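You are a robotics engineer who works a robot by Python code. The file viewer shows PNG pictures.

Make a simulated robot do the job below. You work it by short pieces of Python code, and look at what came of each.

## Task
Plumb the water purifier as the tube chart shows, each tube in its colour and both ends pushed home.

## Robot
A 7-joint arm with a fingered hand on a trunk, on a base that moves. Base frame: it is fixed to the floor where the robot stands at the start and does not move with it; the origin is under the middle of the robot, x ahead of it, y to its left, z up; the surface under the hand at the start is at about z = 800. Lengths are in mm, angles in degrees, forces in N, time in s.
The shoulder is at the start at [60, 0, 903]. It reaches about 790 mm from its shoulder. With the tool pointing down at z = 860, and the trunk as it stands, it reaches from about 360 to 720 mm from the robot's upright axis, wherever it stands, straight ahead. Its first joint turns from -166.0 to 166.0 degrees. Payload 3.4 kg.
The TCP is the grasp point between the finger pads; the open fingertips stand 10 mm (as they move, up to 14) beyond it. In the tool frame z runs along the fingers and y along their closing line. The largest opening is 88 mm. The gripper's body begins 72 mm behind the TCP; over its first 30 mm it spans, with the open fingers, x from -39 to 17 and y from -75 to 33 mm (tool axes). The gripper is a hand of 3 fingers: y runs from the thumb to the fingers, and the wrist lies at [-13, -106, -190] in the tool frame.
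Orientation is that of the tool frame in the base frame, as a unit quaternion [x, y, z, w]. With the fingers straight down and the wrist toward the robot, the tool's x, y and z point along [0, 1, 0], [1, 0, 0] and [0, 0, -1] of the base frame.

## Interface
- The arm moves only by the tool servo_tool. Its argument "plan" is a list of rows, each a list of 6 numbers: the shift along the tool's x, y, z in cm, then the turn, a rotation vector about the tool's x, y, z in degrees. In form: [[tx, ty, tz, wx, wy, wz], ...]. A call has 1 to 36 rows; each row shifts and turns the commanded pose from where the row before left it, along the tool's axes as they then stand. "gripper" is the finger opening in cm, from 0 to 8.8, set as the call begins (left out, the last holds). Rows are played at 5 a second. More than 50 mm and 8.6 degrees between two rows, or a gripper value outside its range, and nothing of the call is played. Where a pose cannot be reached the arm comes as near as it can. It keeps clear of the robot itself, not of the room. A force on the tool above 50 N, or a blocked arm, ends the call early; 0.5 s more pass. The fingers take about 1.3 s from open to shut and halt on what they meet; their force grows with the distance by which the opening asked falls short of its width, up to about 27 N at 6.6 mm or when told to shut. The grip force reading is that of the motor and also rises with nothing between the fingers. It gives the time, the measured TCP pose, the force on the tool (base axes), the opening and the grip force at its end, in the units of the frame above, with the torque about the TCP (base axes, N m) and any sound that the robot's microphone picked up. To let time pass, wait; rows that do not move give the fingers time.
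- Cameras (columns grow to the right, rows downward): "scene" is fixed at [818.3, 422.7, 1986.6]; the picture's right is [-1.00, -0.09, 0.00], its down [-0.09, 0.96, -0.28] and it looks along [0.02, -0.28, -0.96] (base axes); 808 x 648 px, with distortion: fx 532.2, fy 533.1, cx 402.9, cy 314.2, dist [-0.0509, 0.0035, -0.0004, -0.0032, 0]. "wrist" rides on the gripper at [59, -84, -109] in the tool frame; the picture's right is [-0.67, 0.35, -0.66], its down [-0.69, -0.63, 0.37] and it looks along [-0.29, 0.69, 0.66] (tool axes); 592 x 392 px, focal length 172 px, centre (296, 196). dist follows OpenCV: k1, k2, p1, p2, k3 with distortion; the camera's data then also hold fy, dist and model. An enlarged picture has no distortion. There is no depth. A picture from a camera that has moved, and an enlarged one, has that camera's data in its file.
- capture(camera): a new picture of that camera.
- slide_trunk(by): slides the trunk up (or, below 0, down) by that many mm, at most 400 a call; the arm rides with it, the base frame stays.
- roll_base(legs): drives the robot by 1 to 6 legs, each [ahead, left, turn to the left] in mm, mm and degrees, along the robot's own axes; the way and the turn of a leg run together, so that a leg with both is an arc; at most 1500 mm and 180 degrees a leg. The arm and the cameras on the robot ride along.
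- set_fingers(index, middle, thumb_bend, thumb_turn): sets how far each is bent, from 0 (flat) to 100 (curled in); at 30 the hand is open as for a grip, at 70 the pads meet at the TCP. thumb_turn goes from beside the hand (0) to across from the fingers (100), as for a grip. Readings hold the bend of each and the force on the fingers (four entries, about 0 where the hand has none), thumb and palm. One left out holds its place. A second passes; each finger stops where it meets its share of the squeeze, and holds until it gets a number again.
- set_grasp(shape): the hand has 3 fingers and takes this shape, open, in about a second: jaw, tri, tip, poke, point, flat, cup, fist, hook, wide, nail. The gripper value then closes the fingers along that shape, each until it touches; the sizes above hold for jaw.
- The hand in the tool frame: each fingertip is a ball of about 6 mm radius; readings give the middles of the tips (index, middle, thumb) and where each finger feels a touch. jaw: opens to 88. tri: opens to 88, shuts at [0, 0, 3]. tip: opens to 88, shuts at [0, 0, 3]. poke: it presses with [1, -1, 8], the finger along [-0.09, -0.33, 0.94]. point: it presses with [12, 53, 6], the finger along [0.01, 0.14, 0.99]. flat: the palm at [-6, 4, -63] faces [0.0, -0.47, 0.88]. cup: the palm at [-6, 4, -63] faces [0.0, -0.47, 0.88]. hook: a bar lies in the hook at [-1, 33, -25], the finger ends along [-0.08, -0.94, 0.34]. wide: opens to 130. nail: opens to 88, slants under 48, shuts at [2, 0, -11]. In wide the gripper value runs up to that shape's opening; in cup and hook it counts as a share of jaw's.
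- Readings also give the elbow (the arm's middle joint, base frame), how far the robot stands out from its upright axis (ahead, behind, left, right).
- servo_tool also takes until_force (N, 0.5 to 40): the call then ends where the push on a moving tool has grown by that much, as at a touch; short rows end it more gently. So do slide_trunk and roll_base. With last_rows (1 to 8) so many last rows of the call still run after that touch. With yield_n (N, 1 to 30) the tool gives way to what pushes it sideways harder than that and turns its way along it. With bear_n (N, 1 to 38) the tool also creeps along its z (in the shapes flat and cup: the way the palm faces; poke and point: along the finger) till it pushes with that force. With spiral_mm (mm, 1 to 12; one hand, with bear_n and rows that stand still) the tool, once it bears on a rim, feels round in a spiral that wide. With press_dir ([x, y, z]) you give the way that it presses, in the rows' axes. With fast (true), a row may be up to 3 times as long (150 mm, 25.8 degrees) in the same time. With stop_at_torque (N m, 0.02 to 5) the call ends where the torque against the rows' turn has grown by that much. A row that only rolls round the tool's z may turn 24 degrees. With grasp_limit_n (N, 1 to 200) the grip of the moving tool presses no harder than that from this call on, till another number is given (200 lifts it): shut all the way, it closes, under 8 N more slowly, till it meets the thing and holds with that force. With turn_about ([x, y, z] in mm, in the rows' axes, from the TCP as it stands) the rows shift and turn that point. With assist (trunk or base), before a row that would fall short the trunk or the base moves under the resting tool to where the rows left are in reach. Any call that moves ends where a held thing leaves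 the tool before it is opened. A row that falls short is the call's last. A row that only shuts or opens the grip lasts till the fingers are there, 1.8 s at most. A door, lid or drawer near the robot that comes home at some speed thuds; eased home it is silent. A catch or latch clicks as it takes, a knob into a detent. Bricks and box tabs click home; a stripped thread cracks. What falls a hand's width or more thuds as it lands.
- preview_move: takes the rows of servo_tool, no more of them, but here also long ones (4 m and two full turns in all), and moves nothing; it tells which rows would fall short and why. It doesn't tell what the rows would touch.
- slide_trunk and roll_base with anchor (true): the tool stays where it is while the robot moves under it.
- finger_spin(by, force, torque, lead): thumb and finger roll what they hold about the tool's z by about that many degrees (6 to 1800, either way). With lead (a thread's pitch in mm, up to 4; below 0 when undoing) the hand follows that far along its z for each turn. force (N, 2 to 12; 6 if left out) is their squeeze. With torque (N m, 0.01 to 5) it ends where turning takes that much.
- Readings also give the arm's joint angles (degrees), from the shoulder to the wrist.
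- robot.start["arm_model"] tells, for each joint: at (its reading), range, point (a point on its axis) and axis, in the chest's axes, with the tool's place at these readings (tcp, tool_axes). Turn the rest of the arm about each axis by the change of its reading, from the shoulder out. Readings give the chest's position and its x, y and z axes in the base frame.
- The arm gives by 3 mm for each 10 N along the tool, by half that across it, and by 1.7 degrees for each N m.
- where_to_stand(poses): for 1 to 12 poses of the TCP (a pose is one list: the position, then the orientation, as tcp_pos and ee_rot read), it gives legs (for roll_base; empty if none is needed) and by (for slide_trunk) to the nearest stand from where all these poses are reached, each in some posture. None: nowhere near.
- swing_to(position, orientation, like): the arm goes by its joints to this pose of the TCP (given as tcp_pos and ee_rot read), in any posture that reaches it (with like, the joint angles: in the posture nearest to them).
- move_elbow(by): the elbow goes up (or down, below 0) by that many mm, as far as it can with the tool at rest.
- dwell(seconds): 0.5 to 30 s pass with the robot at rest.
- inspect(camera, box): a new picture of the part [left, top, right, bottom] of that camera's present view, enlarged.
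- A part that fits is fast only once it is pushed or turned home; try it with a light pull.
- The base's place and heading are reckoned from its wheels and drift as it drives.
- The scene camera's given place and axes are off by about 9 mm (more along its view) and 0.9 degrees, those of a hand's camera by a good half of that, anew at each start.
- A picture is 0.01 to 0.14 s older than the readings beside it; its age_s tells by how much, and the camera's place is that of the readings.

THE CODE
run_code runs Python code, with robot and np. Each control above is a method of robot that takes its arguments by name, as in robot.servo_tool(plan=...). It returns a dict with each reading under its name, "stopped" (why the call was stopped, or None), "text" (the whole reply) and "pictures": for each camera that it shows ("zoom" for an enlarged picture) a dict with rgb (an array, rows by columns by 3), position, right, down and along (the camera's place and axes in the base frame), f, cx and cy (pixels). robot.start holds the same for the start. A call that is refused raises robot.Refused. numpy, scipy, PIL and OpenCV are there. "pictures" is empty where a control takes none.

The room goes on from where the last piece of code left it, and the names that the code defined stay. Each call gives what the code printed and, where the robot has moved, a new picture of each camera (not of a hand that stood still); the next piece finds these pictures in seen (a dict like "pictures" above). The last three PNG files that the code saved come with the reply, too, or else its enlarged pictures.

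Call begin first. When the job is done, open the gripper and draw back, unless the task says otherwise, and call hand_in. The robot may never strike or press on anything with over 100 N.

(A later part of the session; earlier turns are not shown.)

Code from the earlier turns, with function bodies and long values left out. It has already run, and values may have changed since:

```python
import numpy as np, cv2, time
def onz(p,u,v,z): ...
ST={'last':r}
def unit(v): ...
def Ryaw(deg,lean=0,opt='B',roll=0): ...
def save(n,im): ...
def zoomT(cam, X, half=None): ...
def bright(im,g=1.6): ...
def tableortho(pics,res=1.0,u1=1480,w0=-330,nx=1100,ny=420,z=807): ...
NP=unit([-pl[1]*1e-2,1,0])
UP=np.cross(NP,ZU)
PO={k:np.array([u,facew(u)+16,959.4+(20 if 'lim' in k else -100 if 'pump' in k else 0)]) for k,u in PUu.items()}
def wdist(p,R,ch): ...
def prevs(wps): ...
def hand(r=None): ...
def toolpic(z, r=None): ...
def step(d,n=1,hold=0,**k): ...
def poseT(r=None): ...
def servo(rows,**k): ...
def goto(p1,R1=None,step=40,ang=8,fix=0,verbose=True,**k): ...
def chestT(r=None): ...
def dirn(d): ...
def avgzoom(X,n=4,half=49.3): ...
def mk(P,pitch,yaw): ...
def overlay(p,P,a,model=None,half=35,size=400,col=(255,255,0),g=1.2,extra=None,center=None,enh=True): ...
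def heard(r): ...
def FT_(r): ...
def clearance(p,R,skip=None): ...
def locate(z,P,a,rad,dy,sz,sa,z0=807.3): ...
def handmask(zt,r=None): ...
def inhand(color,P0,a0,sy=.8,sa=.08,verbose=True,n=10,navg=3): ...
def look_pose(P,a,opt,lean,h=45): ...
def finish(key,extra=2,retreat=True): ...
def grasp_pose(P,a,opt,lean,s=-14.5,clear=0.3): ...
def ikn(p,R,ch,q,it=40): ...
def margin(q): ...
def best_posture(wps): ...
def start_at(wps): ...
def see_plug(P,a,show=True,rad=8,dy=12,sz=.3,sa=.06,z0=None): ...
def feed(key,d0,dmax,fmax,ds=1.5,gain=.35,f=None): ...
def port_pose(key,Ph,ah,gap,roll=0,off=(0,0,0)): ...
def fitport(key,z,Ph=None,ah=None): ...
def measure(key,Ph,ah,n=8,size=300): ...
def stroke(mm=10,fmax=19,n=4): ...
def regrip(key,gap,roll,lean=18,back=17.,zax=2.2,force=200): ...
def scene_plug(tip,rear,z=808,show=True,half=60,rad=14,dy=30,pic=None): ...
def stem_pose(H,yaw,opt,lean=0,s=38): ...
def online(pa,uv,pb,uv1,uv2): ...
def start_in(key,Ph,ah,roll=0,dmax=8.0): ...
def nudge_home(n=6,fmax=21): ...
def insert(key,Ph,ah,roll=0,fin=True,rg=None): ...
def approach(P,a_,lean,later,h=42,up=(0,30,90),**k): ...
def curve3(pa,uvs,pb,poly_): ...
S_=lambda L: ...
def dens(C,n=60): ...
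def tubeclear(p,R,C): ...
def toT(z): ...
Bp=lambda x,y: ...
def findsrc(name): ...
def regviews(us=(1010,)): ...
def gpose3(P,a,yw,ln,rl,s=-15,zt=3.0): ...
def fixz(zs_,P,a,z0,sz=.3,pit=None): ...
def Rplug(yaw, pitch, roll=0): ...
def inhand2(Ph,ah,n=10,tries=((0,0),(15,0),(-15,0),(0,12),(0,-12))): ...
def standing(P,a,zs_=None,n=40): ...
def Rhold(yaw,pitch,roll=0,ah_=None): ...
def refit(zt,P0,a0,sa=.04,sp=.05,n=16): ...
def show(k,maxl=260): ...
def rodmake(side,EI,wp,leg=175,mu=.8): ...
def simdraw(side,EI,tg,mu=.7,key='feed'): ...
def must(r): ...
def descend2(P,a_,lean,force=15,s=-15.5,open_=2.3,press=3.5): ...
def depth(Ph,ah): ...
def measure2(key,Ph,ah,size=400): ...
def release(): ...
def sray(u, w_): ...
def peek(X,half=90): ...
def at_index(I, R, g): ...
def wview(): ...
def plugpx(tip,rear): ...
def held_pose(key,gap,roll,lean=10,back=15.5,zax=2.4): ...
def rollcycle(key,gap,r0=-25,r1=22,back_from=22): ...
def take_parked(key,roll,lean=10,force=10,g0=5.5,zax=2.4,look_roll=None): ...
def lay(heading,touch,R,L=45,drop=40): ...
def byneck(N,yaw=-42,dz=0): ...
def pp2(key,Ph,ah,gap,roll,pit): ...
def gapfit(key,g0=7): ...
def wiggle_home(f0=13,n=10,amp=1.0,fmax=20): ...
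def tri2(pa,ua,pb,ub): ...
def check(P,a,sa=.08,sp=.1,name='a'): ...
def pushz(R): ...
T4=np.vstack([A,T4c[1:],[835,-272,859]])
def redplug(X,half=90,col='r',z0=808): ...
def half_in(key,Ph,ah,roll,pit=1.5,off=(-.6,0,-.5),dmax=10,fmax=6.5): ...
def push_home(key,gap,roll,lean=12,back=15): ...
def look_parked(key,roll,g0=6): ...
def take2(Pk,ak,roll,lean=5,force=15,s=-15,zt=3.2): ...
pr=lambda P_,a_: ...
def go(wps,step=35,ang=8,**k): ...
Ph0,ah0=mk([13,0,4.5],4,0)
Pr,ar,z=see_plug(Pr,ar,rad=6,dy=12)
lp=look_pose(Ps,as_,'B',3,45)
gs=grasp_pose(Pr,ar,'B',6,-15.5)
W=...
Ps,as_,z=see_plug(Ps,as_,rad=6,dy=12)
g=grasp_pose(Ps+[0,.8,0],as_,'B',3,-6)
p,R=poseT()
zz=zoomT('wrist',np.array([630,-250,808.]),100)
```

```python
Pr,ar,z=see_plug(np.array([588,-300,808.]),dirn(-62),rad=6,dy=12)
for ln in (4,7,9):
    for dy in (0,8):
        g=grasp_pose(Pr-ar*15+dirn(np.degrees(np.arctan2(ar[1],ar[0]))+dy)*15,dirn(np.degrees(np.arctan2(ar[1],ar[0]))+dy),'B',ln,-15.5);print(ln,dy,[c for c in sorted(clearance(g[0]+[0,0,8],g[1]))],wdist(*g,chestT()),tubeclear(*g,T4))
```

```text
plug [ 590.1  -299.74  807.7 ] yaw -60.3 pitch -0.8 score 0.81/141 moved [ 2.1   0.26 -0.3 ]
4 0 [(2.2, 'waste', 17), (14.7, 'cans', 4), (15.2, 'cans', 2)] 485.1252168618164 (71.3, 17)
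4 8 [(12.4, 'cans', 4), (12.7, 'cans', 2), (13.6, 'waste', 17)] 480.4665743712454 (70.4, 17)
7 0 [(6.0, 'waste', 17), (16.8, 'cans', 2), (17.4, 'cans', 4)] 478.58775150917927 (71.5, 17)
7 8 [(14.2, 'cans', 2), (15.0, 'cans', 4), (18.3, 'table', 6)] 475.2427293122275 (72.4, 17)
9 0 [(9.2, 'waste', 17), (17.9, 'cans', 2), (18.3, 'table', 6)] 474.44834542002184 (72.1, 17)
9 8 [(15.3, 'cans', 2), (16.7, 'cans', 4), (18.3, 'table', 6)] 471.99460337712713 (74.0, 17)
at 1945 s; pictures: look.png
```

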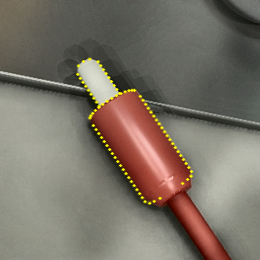

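```python
yw=np.degrees(np.arctan2(ar[1],ar[0]))+5;Pg=Pr-ar*15+dirn(yw)*15
g=grasp_pose(Pg,dirn(yw),'B',8,-16.5)
W=[(g[0]+[-8,35,35],g[1]),(g[0]+[0,5,16],g[1]),(g[0]+[0,0,14],g[1])];print([clearance(*w)[0] for w in W])
go(W,step=15,gripper=2.3)
r=goto(g[0]+[0,0,3],g[1],step=4,until_force=4,verbose=False)
for i in range(5):
    r=step([0,0,-1.1],1,1);f=FT_(r)
    if f[2]>2.2:break
print(poseT()[0]-g[0],f,r['finger forces'],r.get('touch'))
servo([[0]*6]*3,gripper=0,grasp_limit_n=15);hand();Ph,ah=check(Pg,dirn(yw))
```

```text
[(41.0, 'uv_in', 9), (18.5, 'waste', 17), (14.4, 'waste', 17)]
[-0.14  0.   -0.83] [ 1.24 -0.67  5.4 ] [1.4, 0.9, 0.0, 0.0, 3.1, 0.0] [[8.9, 18.5, 8.8], [-12.3, 15.2, 10.7], [-4.1, -18.7, 9.9]]
w 9.5 ff 14.5 [9.9, 7.3, 0.0, 0.1, 15.2, 0.0] tips [[5.4, 8.9, 2.5], [-9.0, 8.6, 3.5], [-0.2, -13.6, 1.9]] touch [[4.6, 6.2, 4.2], [-10.5, 5.6, 5.1], [0.5, -8.1, 2.9]] F [ 1.13 -0.12  4.4 ] stop None []
refit P [14.68 -0.52  6.75] pitch 8.1 yaw 3.0 tip [28.32  0.2   8.7 ] y0 -2.4 score 0.89
depth [2.9, -0.1, 2.7] touch dz [1.7, 1.6, 1.0]
at 1952 s; pictures: scene, wrist, a.png
```

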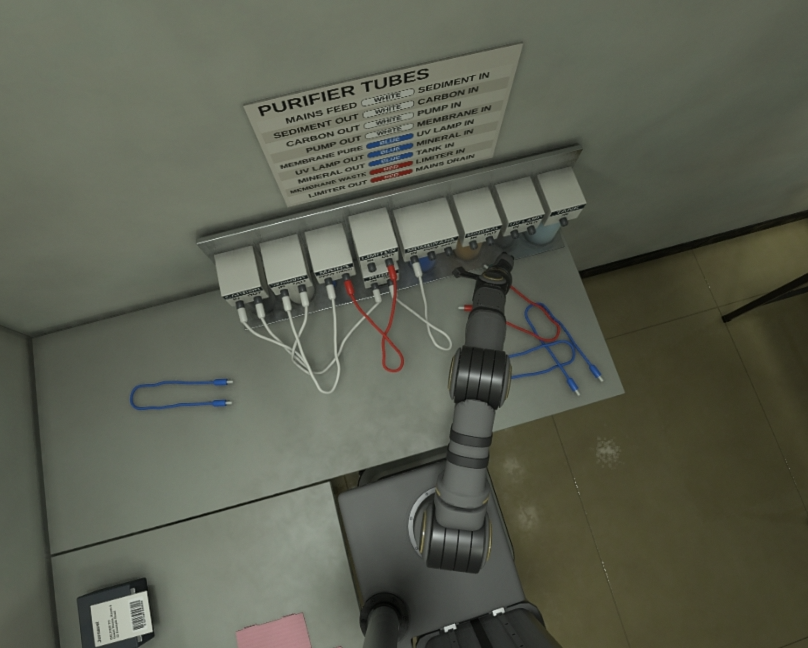

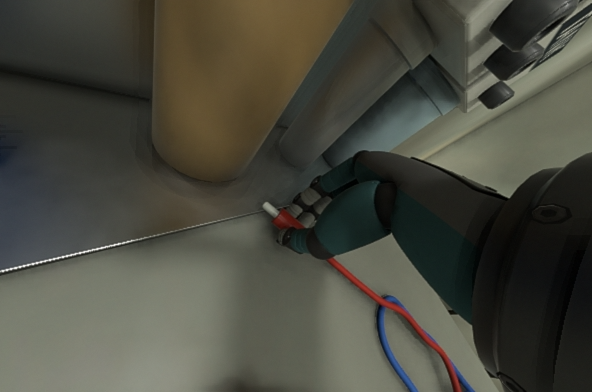

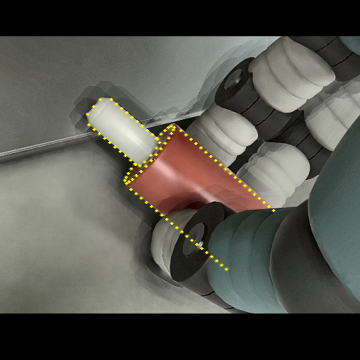

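```python
p,R=poseT();go([(p+[0,0,2.5],R),(p+[-12,20,2.5],R)],step=6)
p,R=poseT();Pg,ag=p+R@Ph,R@ah;Pg[2]=808;yw=np.degrees(np.arctan2(ag[1],ag[0]))
servo([[0]*6]*2,gripper=2.2)
g=grasp_pose(Pg,dirn(yw),'B',5,-15.5);print(clearance(*g))
must(goto(g[0]+[0,0,2.5],g[1],step=3,ang=3,verbose=False))
for i in range(6):
    r=step([0,0,-1.1],1,1);f=FT_(r)
    if f[2]>2.2:break
print(poseT()[0]-g[0],f,r['finger forces'],r.get('touch'))
servo([[0]*6]*3,gripper=0,grasp_limit_n=15);hand();Ph,ah=check(Pg,dirn(yw))
```

```text
[(10.3, 'table', 6), (10.8, 'table', 1), (12.1, 'table', 0)]
[-0.42 -0.05  0.32] [ 0.02 -0.54  2.5 ] [0.1, 0.4, 0.0, 0.1, 1.7, 0.1] [None, [-12.5, 16.0, 10.3], [-2.1, -20.5, 10.5]]
w 6.4 ff 14.8 [9.7, 3.4, 0.0, 0.0, 15.8, 0.0] tips [[6.2, 9.0, 3.4], [-8.9, 9.0, 2.2], [-0.5, -13.3, 3.3]] touch [[5.3, 4.8, 3.6], [-6.5, 5.0, 2.7], [-0.4, -9.9, 3.6]] F [-0.44  0.81  3.  ] stop None []
refit P [16.58 -1.11  2.03] pitch -0.6 yaw 6.2 tip [30.3   0.38  1.87] y0 -2.2 score 0.32
depth [-1.3, 0.1, -1.1] touch dz [0.2, 0.5, 0.3]
at 1959 s; pictures: scene, wrist, a.png
```

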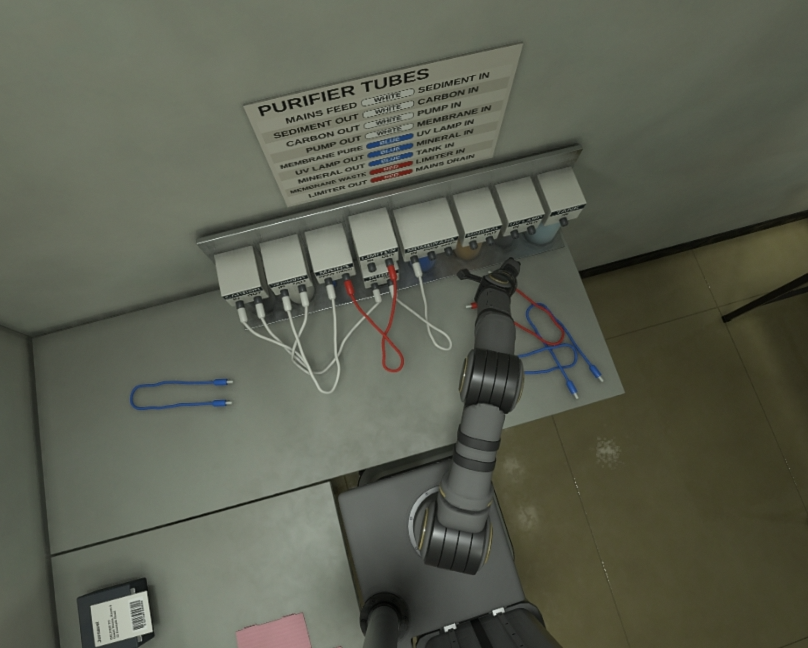

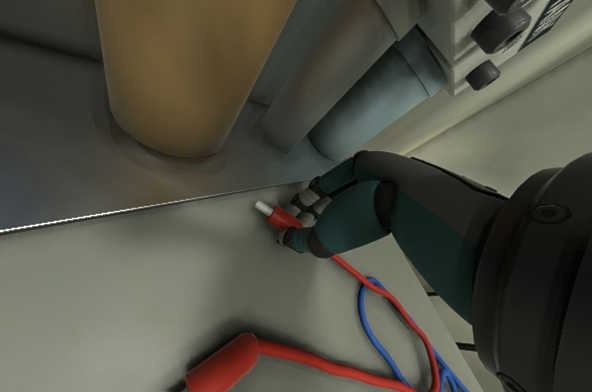

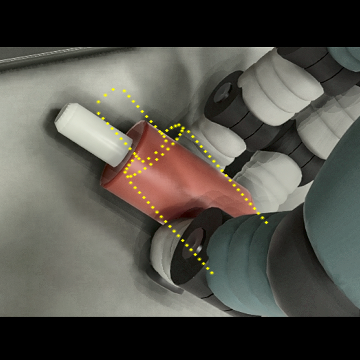

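```python
servo([[0]*6]*2,gripper=2.3);must(step([0,0,2.5],1,2))
p,R=poseT();z,c=avgzoom(p+R@[12,0,5],2);z['mask']=handmask(toolpic(dict(z)))['mask']
Pg=p+R@[20,-2,5];Pg[2]=808
P1,a1,sc,tot=locate(z,Pg,dirn(yw+3),6,12,.3,.06,808);print(P1,np.degrees(np.arctan2(a1[1],a1[0])),a1,sc,R.T@(P1-p));save('b',overlay(z,P1,a1,size=300)[0])
if sc>.6:
    g=grasp_pose(P1,a1,'B',5,-15);print(clearance(*g))
    must(goto(g[0]+[0,0,2.5],g[1],step=3,ang=3,verbose=False))
    for i in range(6):
        r=step([0,0,-1.1],1,1);f=FT_(r)
        if f[2]>2.5:break
    print(poseT()[0]-g[0],f,r['finger forces'],r.get('touch'))
    servo([[0]*6]*3,gripper=0,grasp_limit_n=15);hand();Ph,ah=check(P1,a1)
```

```text
[ 584.9  -284.11  808.72] -55.80509015165344 [ 0.56 -0.83 -0.05] 0.8468707431368818 [20.56 -1.97  6.61]
[(10.3, 'table', 6), (10.8, 'table', 1), (12.1, 'table', 0)]
[-0.25 -0.06 -0.96] [-0.14 -0.38  4.7 ] [0.1, 0.7, 0.1, 0.0, 4.5, 0.0] [None, [-13.0, 16.0, 11.0], [-3.1, -20.7, 9.1]]
w 9.0 ff 15.3 [9.2, 3.7, 0.1, 0.1, 18.4, 0.0] tips [[5.0, 8.5, 4.1], [-10.5, 9.8, 2.9], [-0.9, -14.0, 3.1]] touch [[4.5, 5.2, 3.2], [-10.3, 5.1, 2.5], [0.4, -11.9, 5.2]] F [2.16 0.88 6.2 ] stop None []
refit P [12.78 -2.84  0.35] pitch 17.0 yaw 0.5 tip [25.97 -2.72  4.38] y0 -2.5 score 0.46
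depth [-6.1, -9.7, -6.9] touch dz [-0.9, -0.4, 2.1]
at 1965 s; pictures: scene, wrist, b.png, a.png
```

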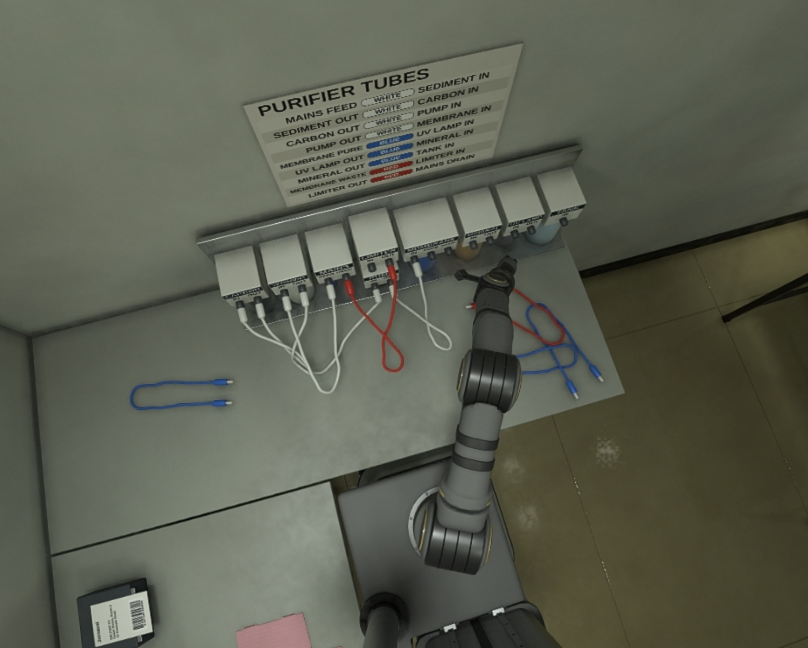

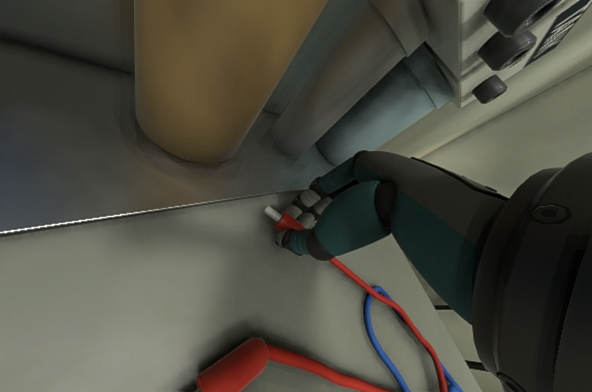

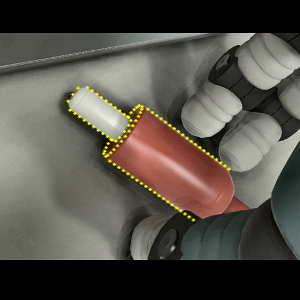

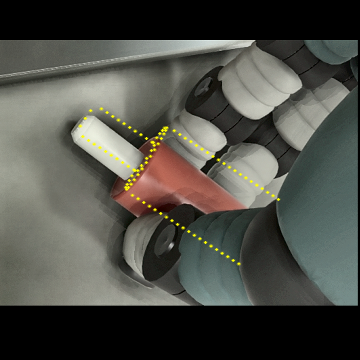

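```python
p,R=poseT();P0,a0=mk([13.5,-3.5,4.2],7,-3);Ph,ah=check(p+R@P0,R@a0)
ZS=zoomT('scene',np.array([500,-90,807.]));save('b',tableortho([ZS],res=.3,u1=600,nx=200,w0=-190,ny=200))
```

```text
refit P [12.21 -3.09  4.9 ] pitch 7.5 yaw -1.2 tip [25.89 -3.39  6.71] y0 -2.5 score 0.88
depth [-0.1, -1.0, 0.1] touch dz [-0.9, -0.4, 2.1]
at 1965 s; pictures: a.png, b.png
```

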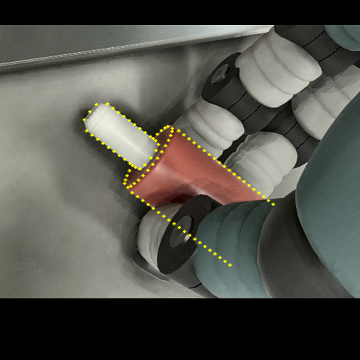

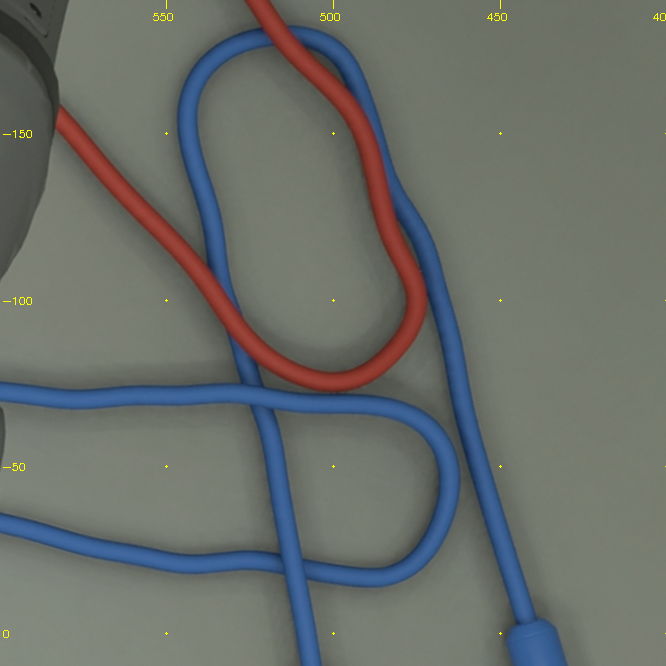

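```python
key='uv_out';roll=4;p,R=poseT()
W=[(p+[-8,10,22],R),([550,-238,870],Ryaw(-62,6)),([528,-232,925],Ryaw(-78,6)),port_pose(key,Ph,ah,28,roll),port_pose(key,Ph,ah,8,roll)]
print([clearance(np.array(w[0],float),w[1])[0] for w in W])
go(W,step=25);must(goto(*W[-1],verbose=False))
Ph,ah,im=measure2(key,Ph,ah);save('a',im);hand()
```

```text
[(31.6, 'table', 6), (45.0, 'uv_in', 9), (41.0, 'block590', 17), (43.8, 'uv_out', 0), (25.2, 'uv_out', 0)]
refit P [11.88 -2.53  4.33] pitch 4.1 yaw -1.4 tip [25.64 -2.86  5.31] y0 -2.0 score 0.88
port [-1.11 -1.25  0.77] (61, 63) | tip-port u 0.1 gap 7.5 z 1.3 axis [-0.01 -1.    0.06] depth [-0.3, -0.2, -0.2]
w 7.6 ff 15.0 [10.1, 4.5, 0.0, 0.1, 14.7, 0.1] tips [[5.0, 8.5, 4.1], [-10.5, 9.8, 2.9], [-0.1, -12.9, 3.7]] touch [[4.4, 5.2, 2.8], [-9.8, 5.4, 2.9], [-0.3, -9.9, 3.4]] F [ 0.72  0.47 -0.2 ] stop None []
at 1969 s; pictures: scene, wrist, a.png
```

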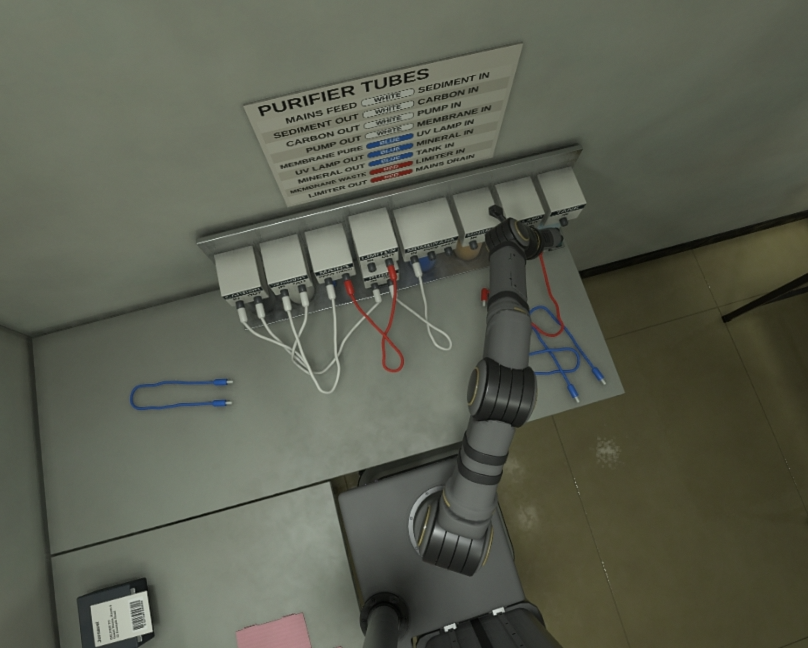

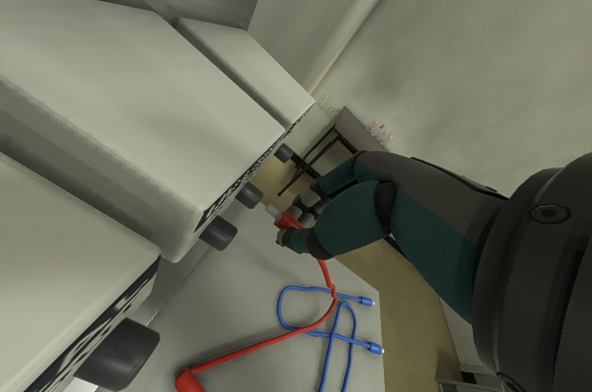

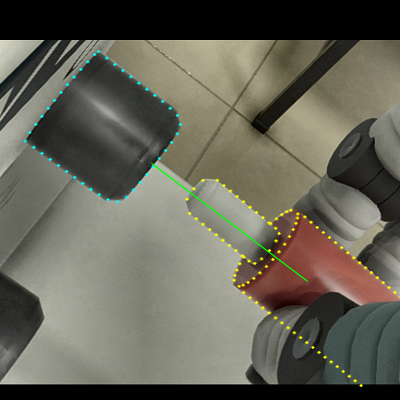

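```python
d,f=half_in(key,Ph,ah,roll,dmax=10.5,fmax=6);save('b',peek(PO[key]+NP*10,55))
```

```text
0.2:-0(-0,0) 2.4:1(-1,-0) 4.6:2(-1,-1) 6.8:5(-1,-0) 9.0:5(-1,-0) 11.2:7(-2,0) lat [-0.39 -0.14]
w 7.7 ff 14.9 [11.5, 5.0, 0.1, 0.1, 14.5, 0.1] tips [[3.9, 8.0, 4.7], [-9.3, 8.7, 3.0], [-1.6, -13.8, 2.1]] touch [[4.5, 4.6, 3.4], [-9.3, 5.1, 2.8], [-0.7, -8.5, 3.2]] F [-1.8   7.55  0.6 ] stop None []
at 1980 s; pictures: scene, wrist, b.png
```

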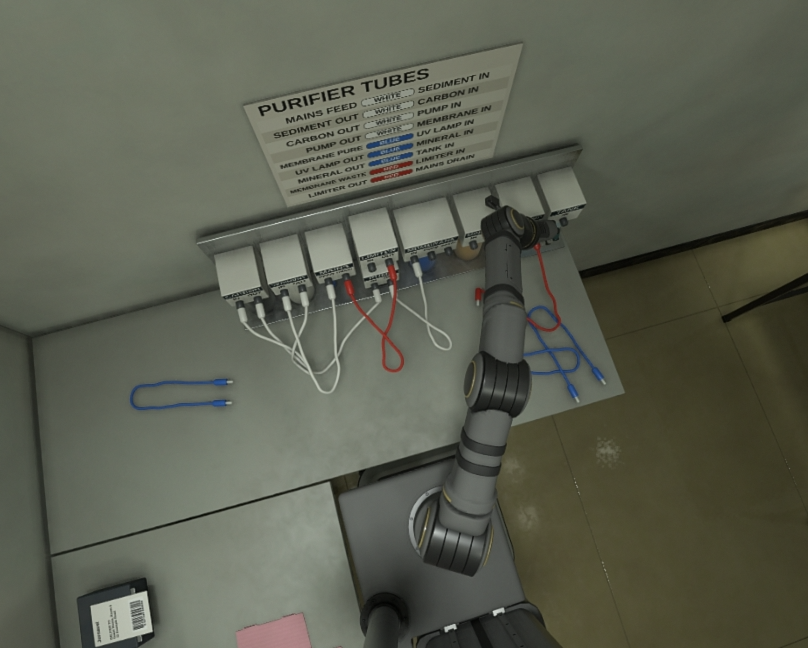

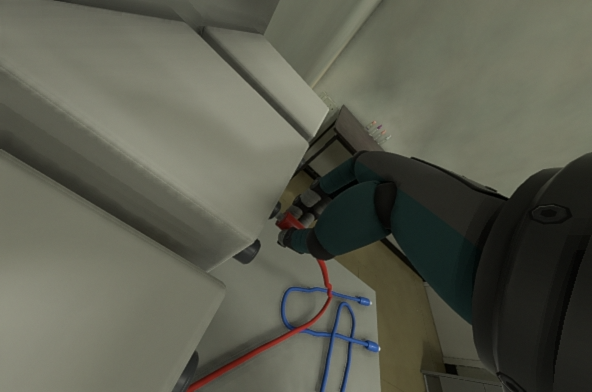

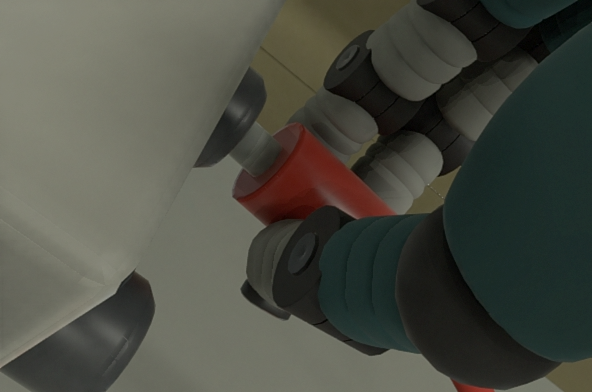

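```python
r=step(-NP*1.3-UP*.8,1,2);print(FT_(r),heard(r));r=step(NP*2,1,1)
release();save('b',peek(PO[key]+NP*12,60))
go([([600,-195,1000],Ryaw(-40,3)),([600,-200,900],Ryaw(10,3))])
zz=zoomT('wrist',np.array([650,-250,808.]),100);save('a',tableortho([zz],res=.35,u1=760,nx=220,w0=-330,ny=200))
```

```text
[-0.79  7.87 -1.05] []
Traceback (most recent call last):
  File "code301", line 4, in <module>
    go([([600,-195,1000],Ryaw(-40,3)),([600,-200,900],Ryaw(10,3))])
    ~~^^^^^^^^^^^^^^^^^^^^^^^^^^^^^^^^^^^^^^^^^^^^^^^^^^^^^^^^^^^^^
  File "code278", line 4, in go
    if not t.startswith('every'):raise RuntimeError(t)
                                 ^^^^^^^^^^^^^^^^^^^^^
RuntimeError: would fall short: row 2 (row 2: joint 7 at its end (1 is at the shoulder); short by 27.0 mm and 13.0 degrees; another posture of the arm reaches the last pose; with assist the robot looks for a place from which the rows are in reach)
at 1986 s; pictures: scene, wrist, b.png
```

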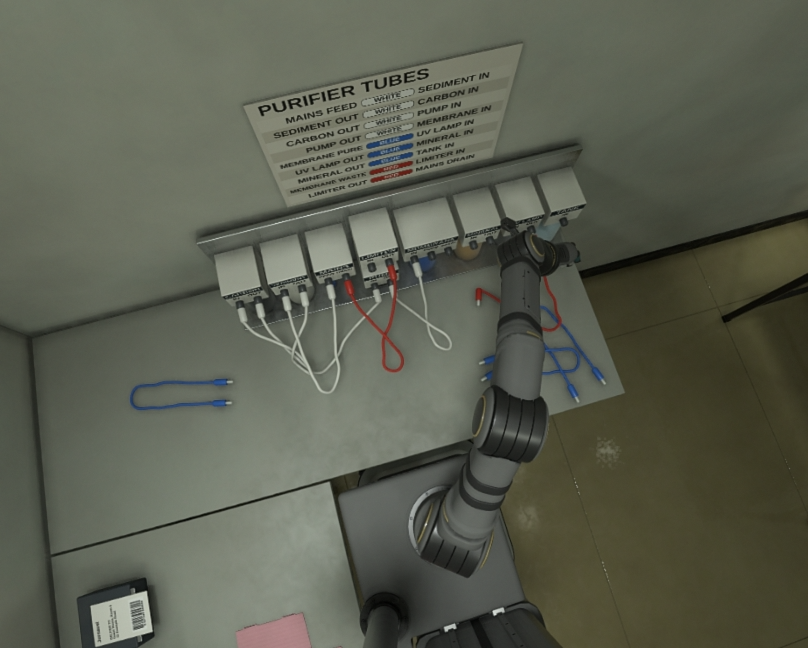

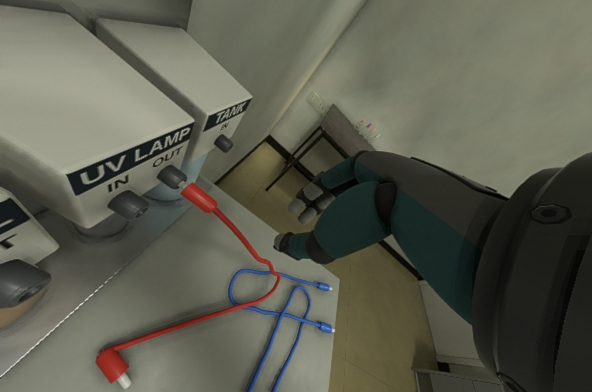

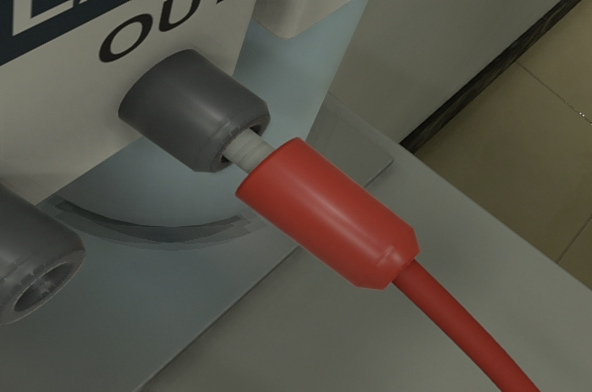

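```python
def repose(W,free=(670,-60,1100),yaw=-50):
    W=[(np.array(p,float),R) for p,R in W]
    if prevs(W).startswith('every'):return True
    p,R=poseT();fr=np.array(free,float)
    go([(p+[0,15,max(0,1040-p[2])],R),(fr,R)])
    return start_at([(fr,Ryaw(yaw,3))]+W)
W=[([600,-185,1000],Ryaw(-20,3)),([605,-225,870],Ryaw(15,3))]
W2=[([635,-225,813],Ryaw(15,0)),([680,-250,813],Ryaw(15,0)),([650,-260,813],Ryaw(-30,4)),([690,-225,1000],Ryaw(-75,5)),port_pose('lim_in',Ph0,ah0,-13,0)]
ok=repose(W+W2,yaw=-30)
if ok:
    go(W,gripper=.3)
    zz=zoomT('wrist',np.array([650,-250,808.]),100);save('a',tableortho([zz],res=.35,u1=760,nx=220,w0=-330,ny=200))
```

```text
posture [ 67. -23.  19. 131.  32.  40. -35.] margin 34 err 0.1 end [  3.  44.  24.  74. 127. -81. -55.]
swing [ 669.32  -60.63 1099.74] None [65.6, -22.7, 17.9, 130.4, 30.6, 39.3, -34.1] elb [ 940.  239. 1357.]
every row is in reach
at 1994 s; pictures: scene, wrist, a.png
```

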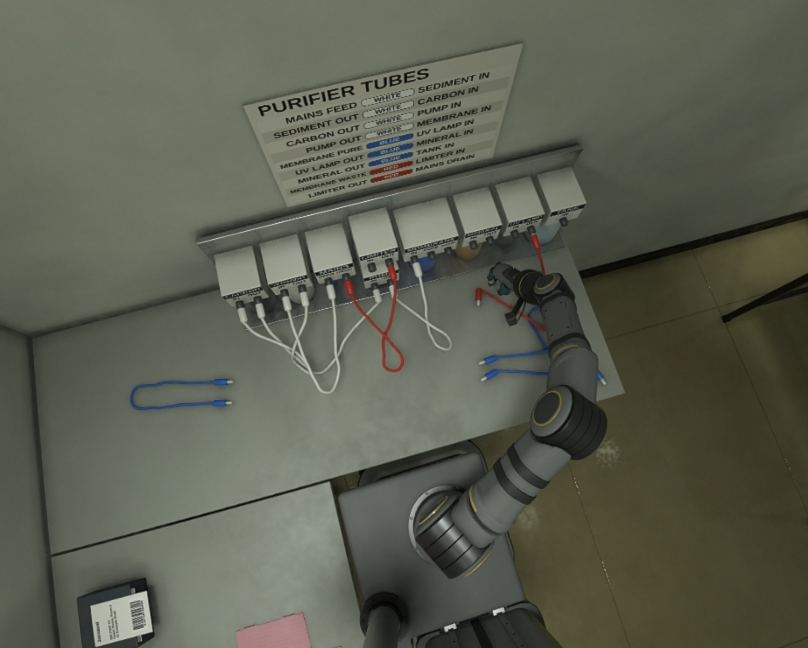

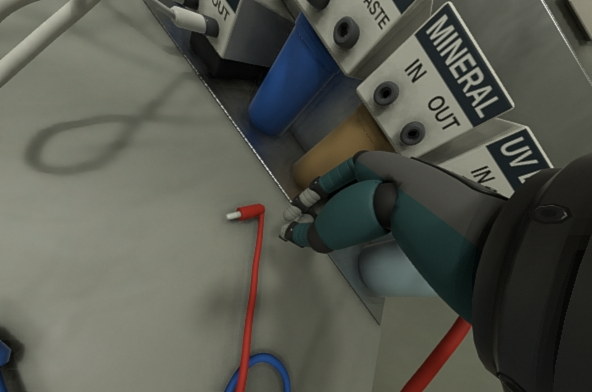

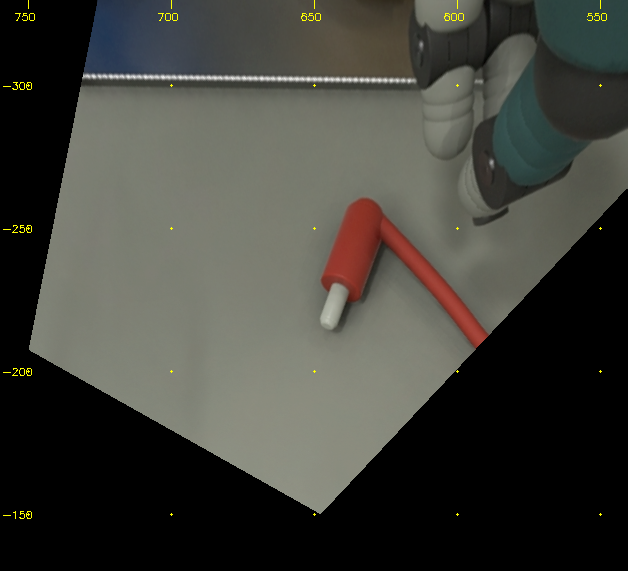

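```python
Ps,as_=plugpx((227,216),(263,208));Ps,as_,z=see_plug(Ps,as_,rad=5,dy=10);N=Ps-as_*31;print('neck',N)
servo([[0]*6]*2,gripper=5.0);T_=np.array(ST['last']['fingertips']);print(T_)
R=grasp_pose(Ps,dirn(5),'B',4)[1]
def tipz(R,T_,h):return 800+7.3+h-(T_@R.T)[:,2].min()
th=N+dirn(104)*43;p0=th-R@T_[2];p0[2]=tipz(R,T_,2.0);print(p0,[(p0+R@t).round() for t in T_],clearance(p0,R))
go([(p0+[0,0,30],R)],step=20);r=goto(p0,R,step=5,until_force=3,verbose=False);hand()
save('a',peek(N,75))
```

```text
plug [ 640.72 -228.4   807.6 ] yaw 69.4 pitch -0.6 score 0.82/154 moved [-1.09  0.37 -0.4 ]
neck [ 629.79 -257.41  807.92]
[[  4.7  30.8   3.1]
 [ -8.9  30.6   2.9]
 [  0.  -31.9   3. ]]
[ 621.95 -247.37  813.29] [array([ 630., -278.,  811.]), array([ 616., -279.,  811.]), array([ 619., -216.,  809.])] [(12.6, 'table', 6), (13.2, 'table', 1), (14.1, 'table', 0)]
w 49.6 ff 0.0 [0.0, 0.0, 0.1, 0.0, 0.0, 0.0] tips [[4.7, 30.8, 3.1], [-8.9, 30.6, 2.9], [0.0, -31.9, 3.0]] touch None F [-0.52 -1.08  0.3 ] stop None []
at 1999 s; pictures: scene, wrist, look.png, a.png
```

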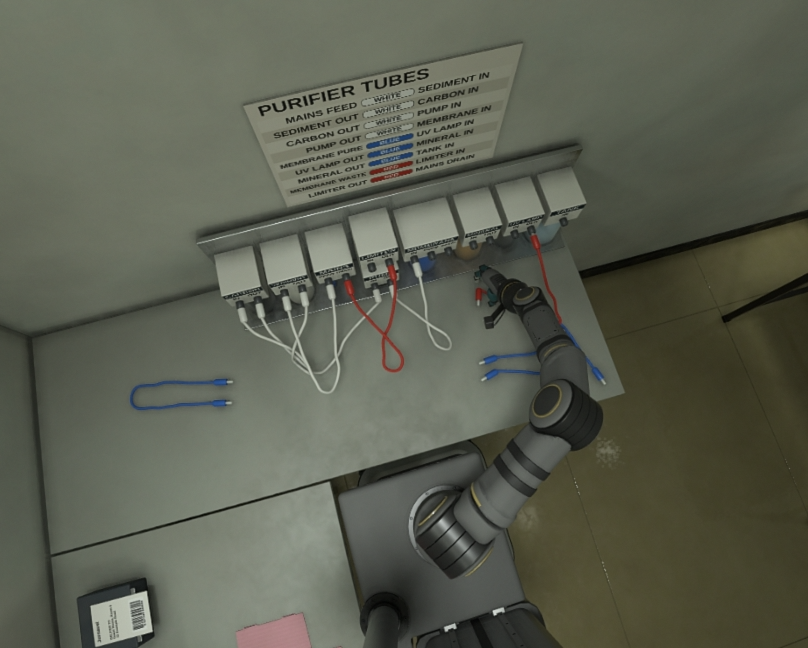

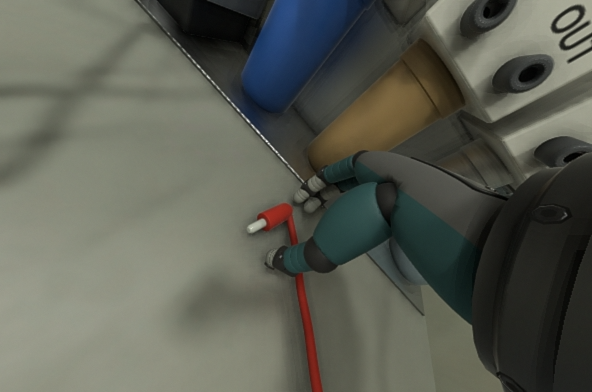

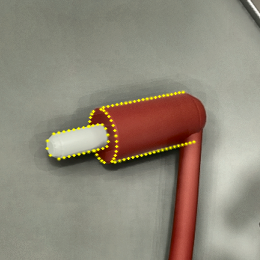

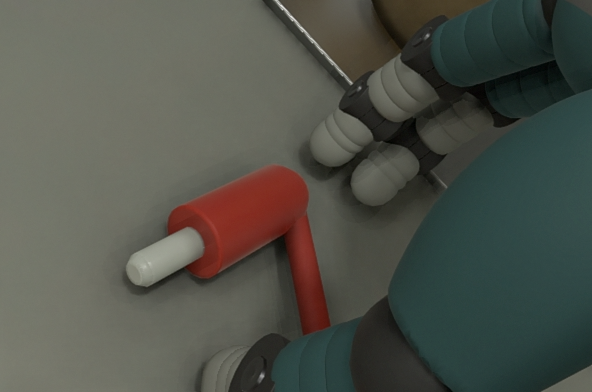

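```python
p1=p0+[26,-2,0];print(tubeclear(p1,R,T4))
go([(p1,R)],step=6)
for gw in (3.8,2.9,2.2):servo([[0]*6]*2,gripper=gw)
hand();p,R=poseT();z,c=avgzoom(p+R@[8,0,5],2);z['mask']=handmask(toolpic(dict(z)))['mask'];save('a',bright(z['rgb'],1.4))
Pg=p+R@[13,0,5];Pg[2]=808
P1,a1,sc,tot=locate(z,Pg,dirn(18),8,20,.3,.06,808);print(P1,np.degrees(np.arctan2(a1[1],a1[0])),a1,sc,R.T@(P1-p));save('b',overlay(z,P1,a1,size=300)[0])
```

```text
(56.7, 17)
w 20.7 ff 0.0 [0.0, 0.1, 0.0, 0.0, 0.0, 0.0] tips [[5.4, 17.1, 4.2], [-9.0, 17.2, 3.6], [-0.1, -17.9, 1.8]] touch None F [0.49 0.99 0.9 ] stop None []
[ 656.57 -244.99  808.09] 29.944243916113965 [0.87 0.5  0.05] 0.31898081889778074 [ 8.57 -2.32  5.75]
at 2005 s; pictures: scene, wrist, a.png, b.png
```

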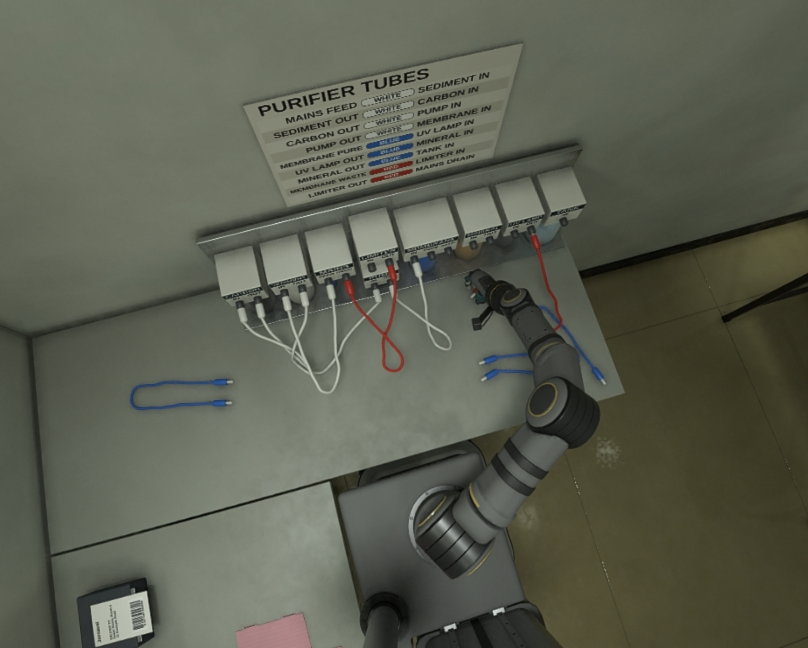

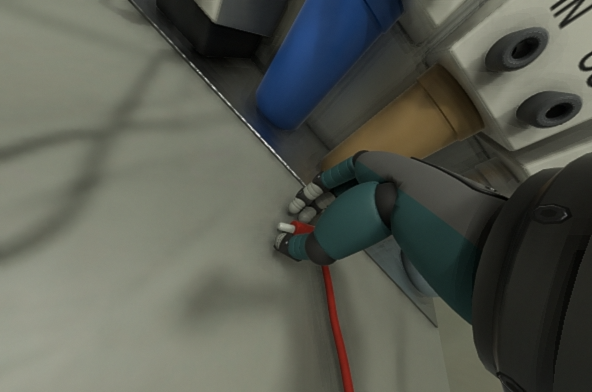

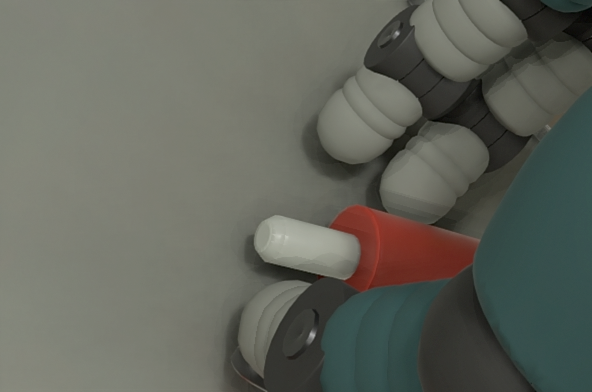

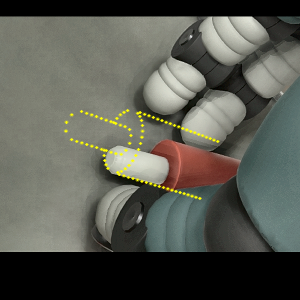

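```python
T_=onz(z,268,241,808);S_=onz(z,358,255,808);a1=unit(T_-S_);print(T_,S_,np.degrees(np.arctan2(a1[1],a1[0])))
P1,a1,sc,tot=locate(z,S_,a1,4,12,.3,.06,808);print(P1,np.degrees(np.arctan2(a1[1],a1[0])),a1,sc,R.T@(P1-p),'neck',P1-a1*31);save('b',overlay(z,P1,a1,size=300)[0])
```

```text
[ 655.66 -239.24  808.  ] [ 643.53 -248.13  808.  ] 36.26592123950788
[ 644.88 -246.35  808.19] 31.361314475192263 [ 0.85  0.52 -0.01] 0.6240559055304298 [-3.15 -1.9   4.73] neck [ 618.41 -262.48  808.5 ]
at 2005 s; pictures: b.png
```

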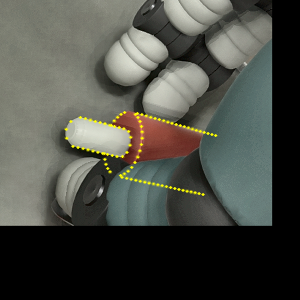

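```python
def caged(yaw0,x0=13):
    p,R=poseT();z,c=avgzoom(p+R@[8,0,5],2);z['mask']=handmask(toolpic(dict(z)))['mask'];save('a',bright(z['rgb'],1.4))
    Pg=p+R@[x0,0,5];Pg[2]=808
    P1,a1,sc,tot=locate(z,Pg,dirn(yaw0),9,22,.3,.06,808);print(P1,'yaw %.1f'%np.degrees(np.arctan2(a1[1],a1[0])),'score %.2f'%sc,'in hand',R.T@(P1-p),'neck',P1-a1*31);save('b',overlay(z,P1,a1,size=300)[0]);return P1,a1,sc,z
N=P1-a1*31
g=grasp_pose(N+dirn(24)*31+dirn(114)*1.5,dirn(24),'B',4,-16.5);print(clearance(*g))
servo([[0]*6]*1,gripper=3.2);go([(g[0]+[0,0,2],g[1])],step=5,ang=5);servo([[0]*6]*2,gripper=2.2);hand()
P1,a1,sc,z=caged(26)
```

```text
[(10.3, 'table', 6), (10.9, 'table', 1), (11.8, 'table', 0)]
w 21.1 ff 0.0 [0.0, 0.0, 0.1, 0.1, 0.1, 0.0] tips [[4.8, 17.1, 4.0], [-9.1, 17.2, 2.9], [-0.2, -15.7, 1.9]] touch None F [-0.02 -1.17  0.6 ] stop None []
[ 644.83 -246.8   808.49] yaw 33.1 score 0.78 in hand [13.58 -2.31  5.81] neck [ 618.87 -263.72  809.48]
at 2008 s; pictures: scene, wrist, a.png, b.png
```

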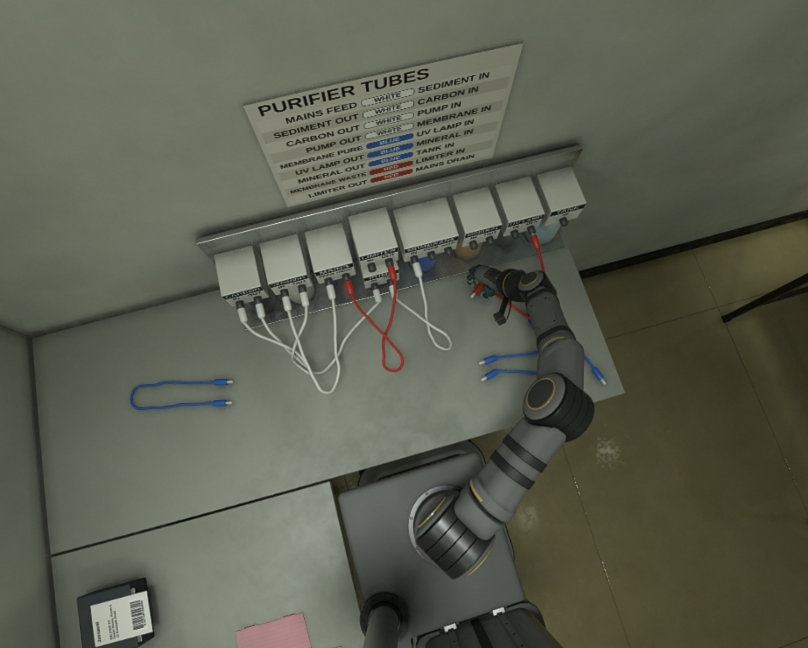

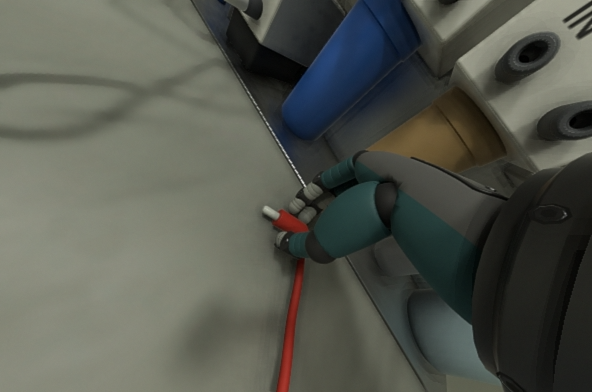

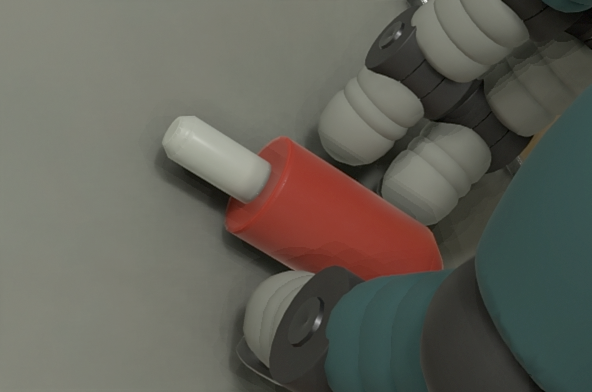

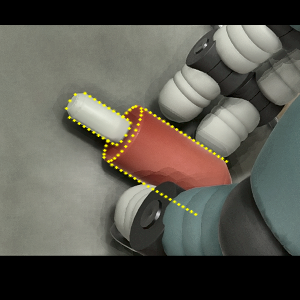

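```python
def press_close(P1,a1,force=14,press=2.3):
    for i in range(6):
        r=step([0,0,-1.1],1,1);f=FT_(r)
        if f[2]>press:break
    print(f,r['finger forces'])
    servo([[0]*6]*3,gripper=0,grasp_limit_n=force);hand()
    p,R=poseT();x=R.T@(P1-p);P0,a0=mk([x[0],-1.5,4.0],5,0);return check(p+R@P0,R@a0)
Ph,ah=press_close(P1,a1)
key='lim_in';roll=2
print(clearance(*port_pose(key,Ph,ah,-9,roll)),clearance(*port_pose(key,Ph,ah,-9,6)))
```

```text
[0.6  1.06 2.8 ] [0.0, 1.1, 0.1, 0.1, 1.1, 0.0]
w 11.5 ff 13.9 [8.9, 4.4, 0.0, 0.1, 14.0, 0.0] tips [[3.9, 8.5, 2.2], [-9.7, 9.8, 3.1], [-0.3, -11.8, 1.8]] touch [[4.2, 6.0, 3.6], [-10.8, 5.8, 2.8], [1.6, -9.0, 3.6]] F [0.64 0.83 1.4 ] stop None []
refit P [14.46 -2.78  3.63] pitch 3.9 yaw -1.1 tip [28.23 -3.04  4.57] y0 -1.4 score 0.89
depth [0.7, -1.1, 0.8] touch dz [1.4, -0.3, 1.8]
[(6.2, 'lim_out', 1), (6.3, 'lim_out', 0), (15.5, 'lim_in', 6)] [(7.6, 'lim_out', 1), (7.7, 'lim_out', 0), (15.5, 'lim_in', 6)]
at 2012 s; pictures: scene, wrist, a.png
```

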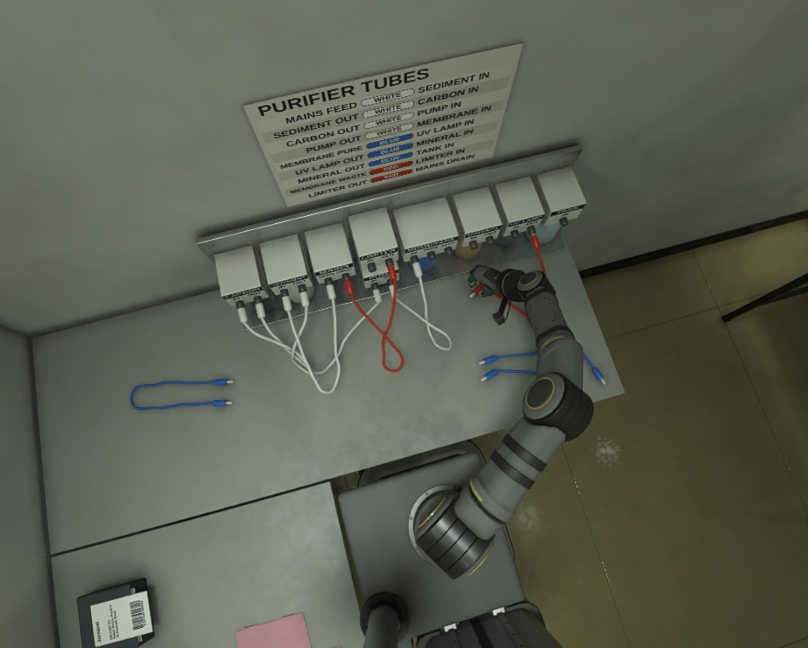

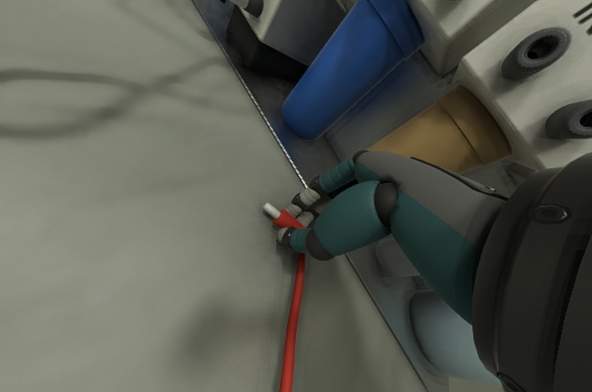

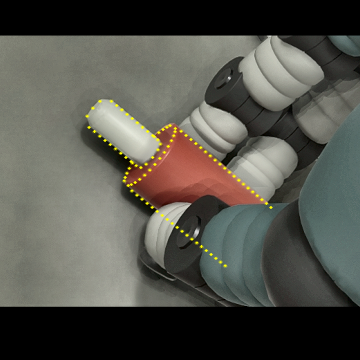

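```python
roll=5;p,R=poseT()
W=[(p+[3,35,55],R),([650,-205,990],Ryaw(-40,4)),([760,-232,1035],Ryaw(-85,4)),port_pose(key,Ph,ah,16,roll,off=(2,0,42)),port_pose(key,Ph,ah,9,roll)]
print([clearance(np.array(w[0],float),w[1])[0] for w in W])
go(W,step=32);must(goto(*W[-1],verbose=False))
Ph,ah,im=measure2(key,Ph,ah);save('a',im);hand()
```

```text
[(44.4, 'min_out', 10), (76.7, 'min_in', 0), (75.1, 'block684', 0), (43.1, 'lim_out', 0), (7.6, 'lim_out', 0)]
refit P [13.81 -1.77  5.33] pitch 3.8 yaw -1.1 tip [27.57 -2.03  6.24] y0 -2.2 score 0.83
port [-0.77  0.06  0.67] (52, 56) | tip-port u -0.6 gap 9.2 z -2.2 axis [-0.02 -1.   -0.  ] depth [1.8, 1.1, 1.5]
w 8.9 ff 13.6 [9.7, 4.8, 0.0, 0.0, 14.1, 0.0] tips [[5.0, 8.1, 3.0], [-9.3, 9.0, 2.7], [0.1, -12.8, 2.9]] touch [[5.1, 4.9, 2.9], [-9.1, 6.2, 3.5], [0.8, -9.1, 2.7]] F [-0.29  0.65 -0.2 ] stop None []
at 2019 s; pictures: scene, wrist, a.png
```

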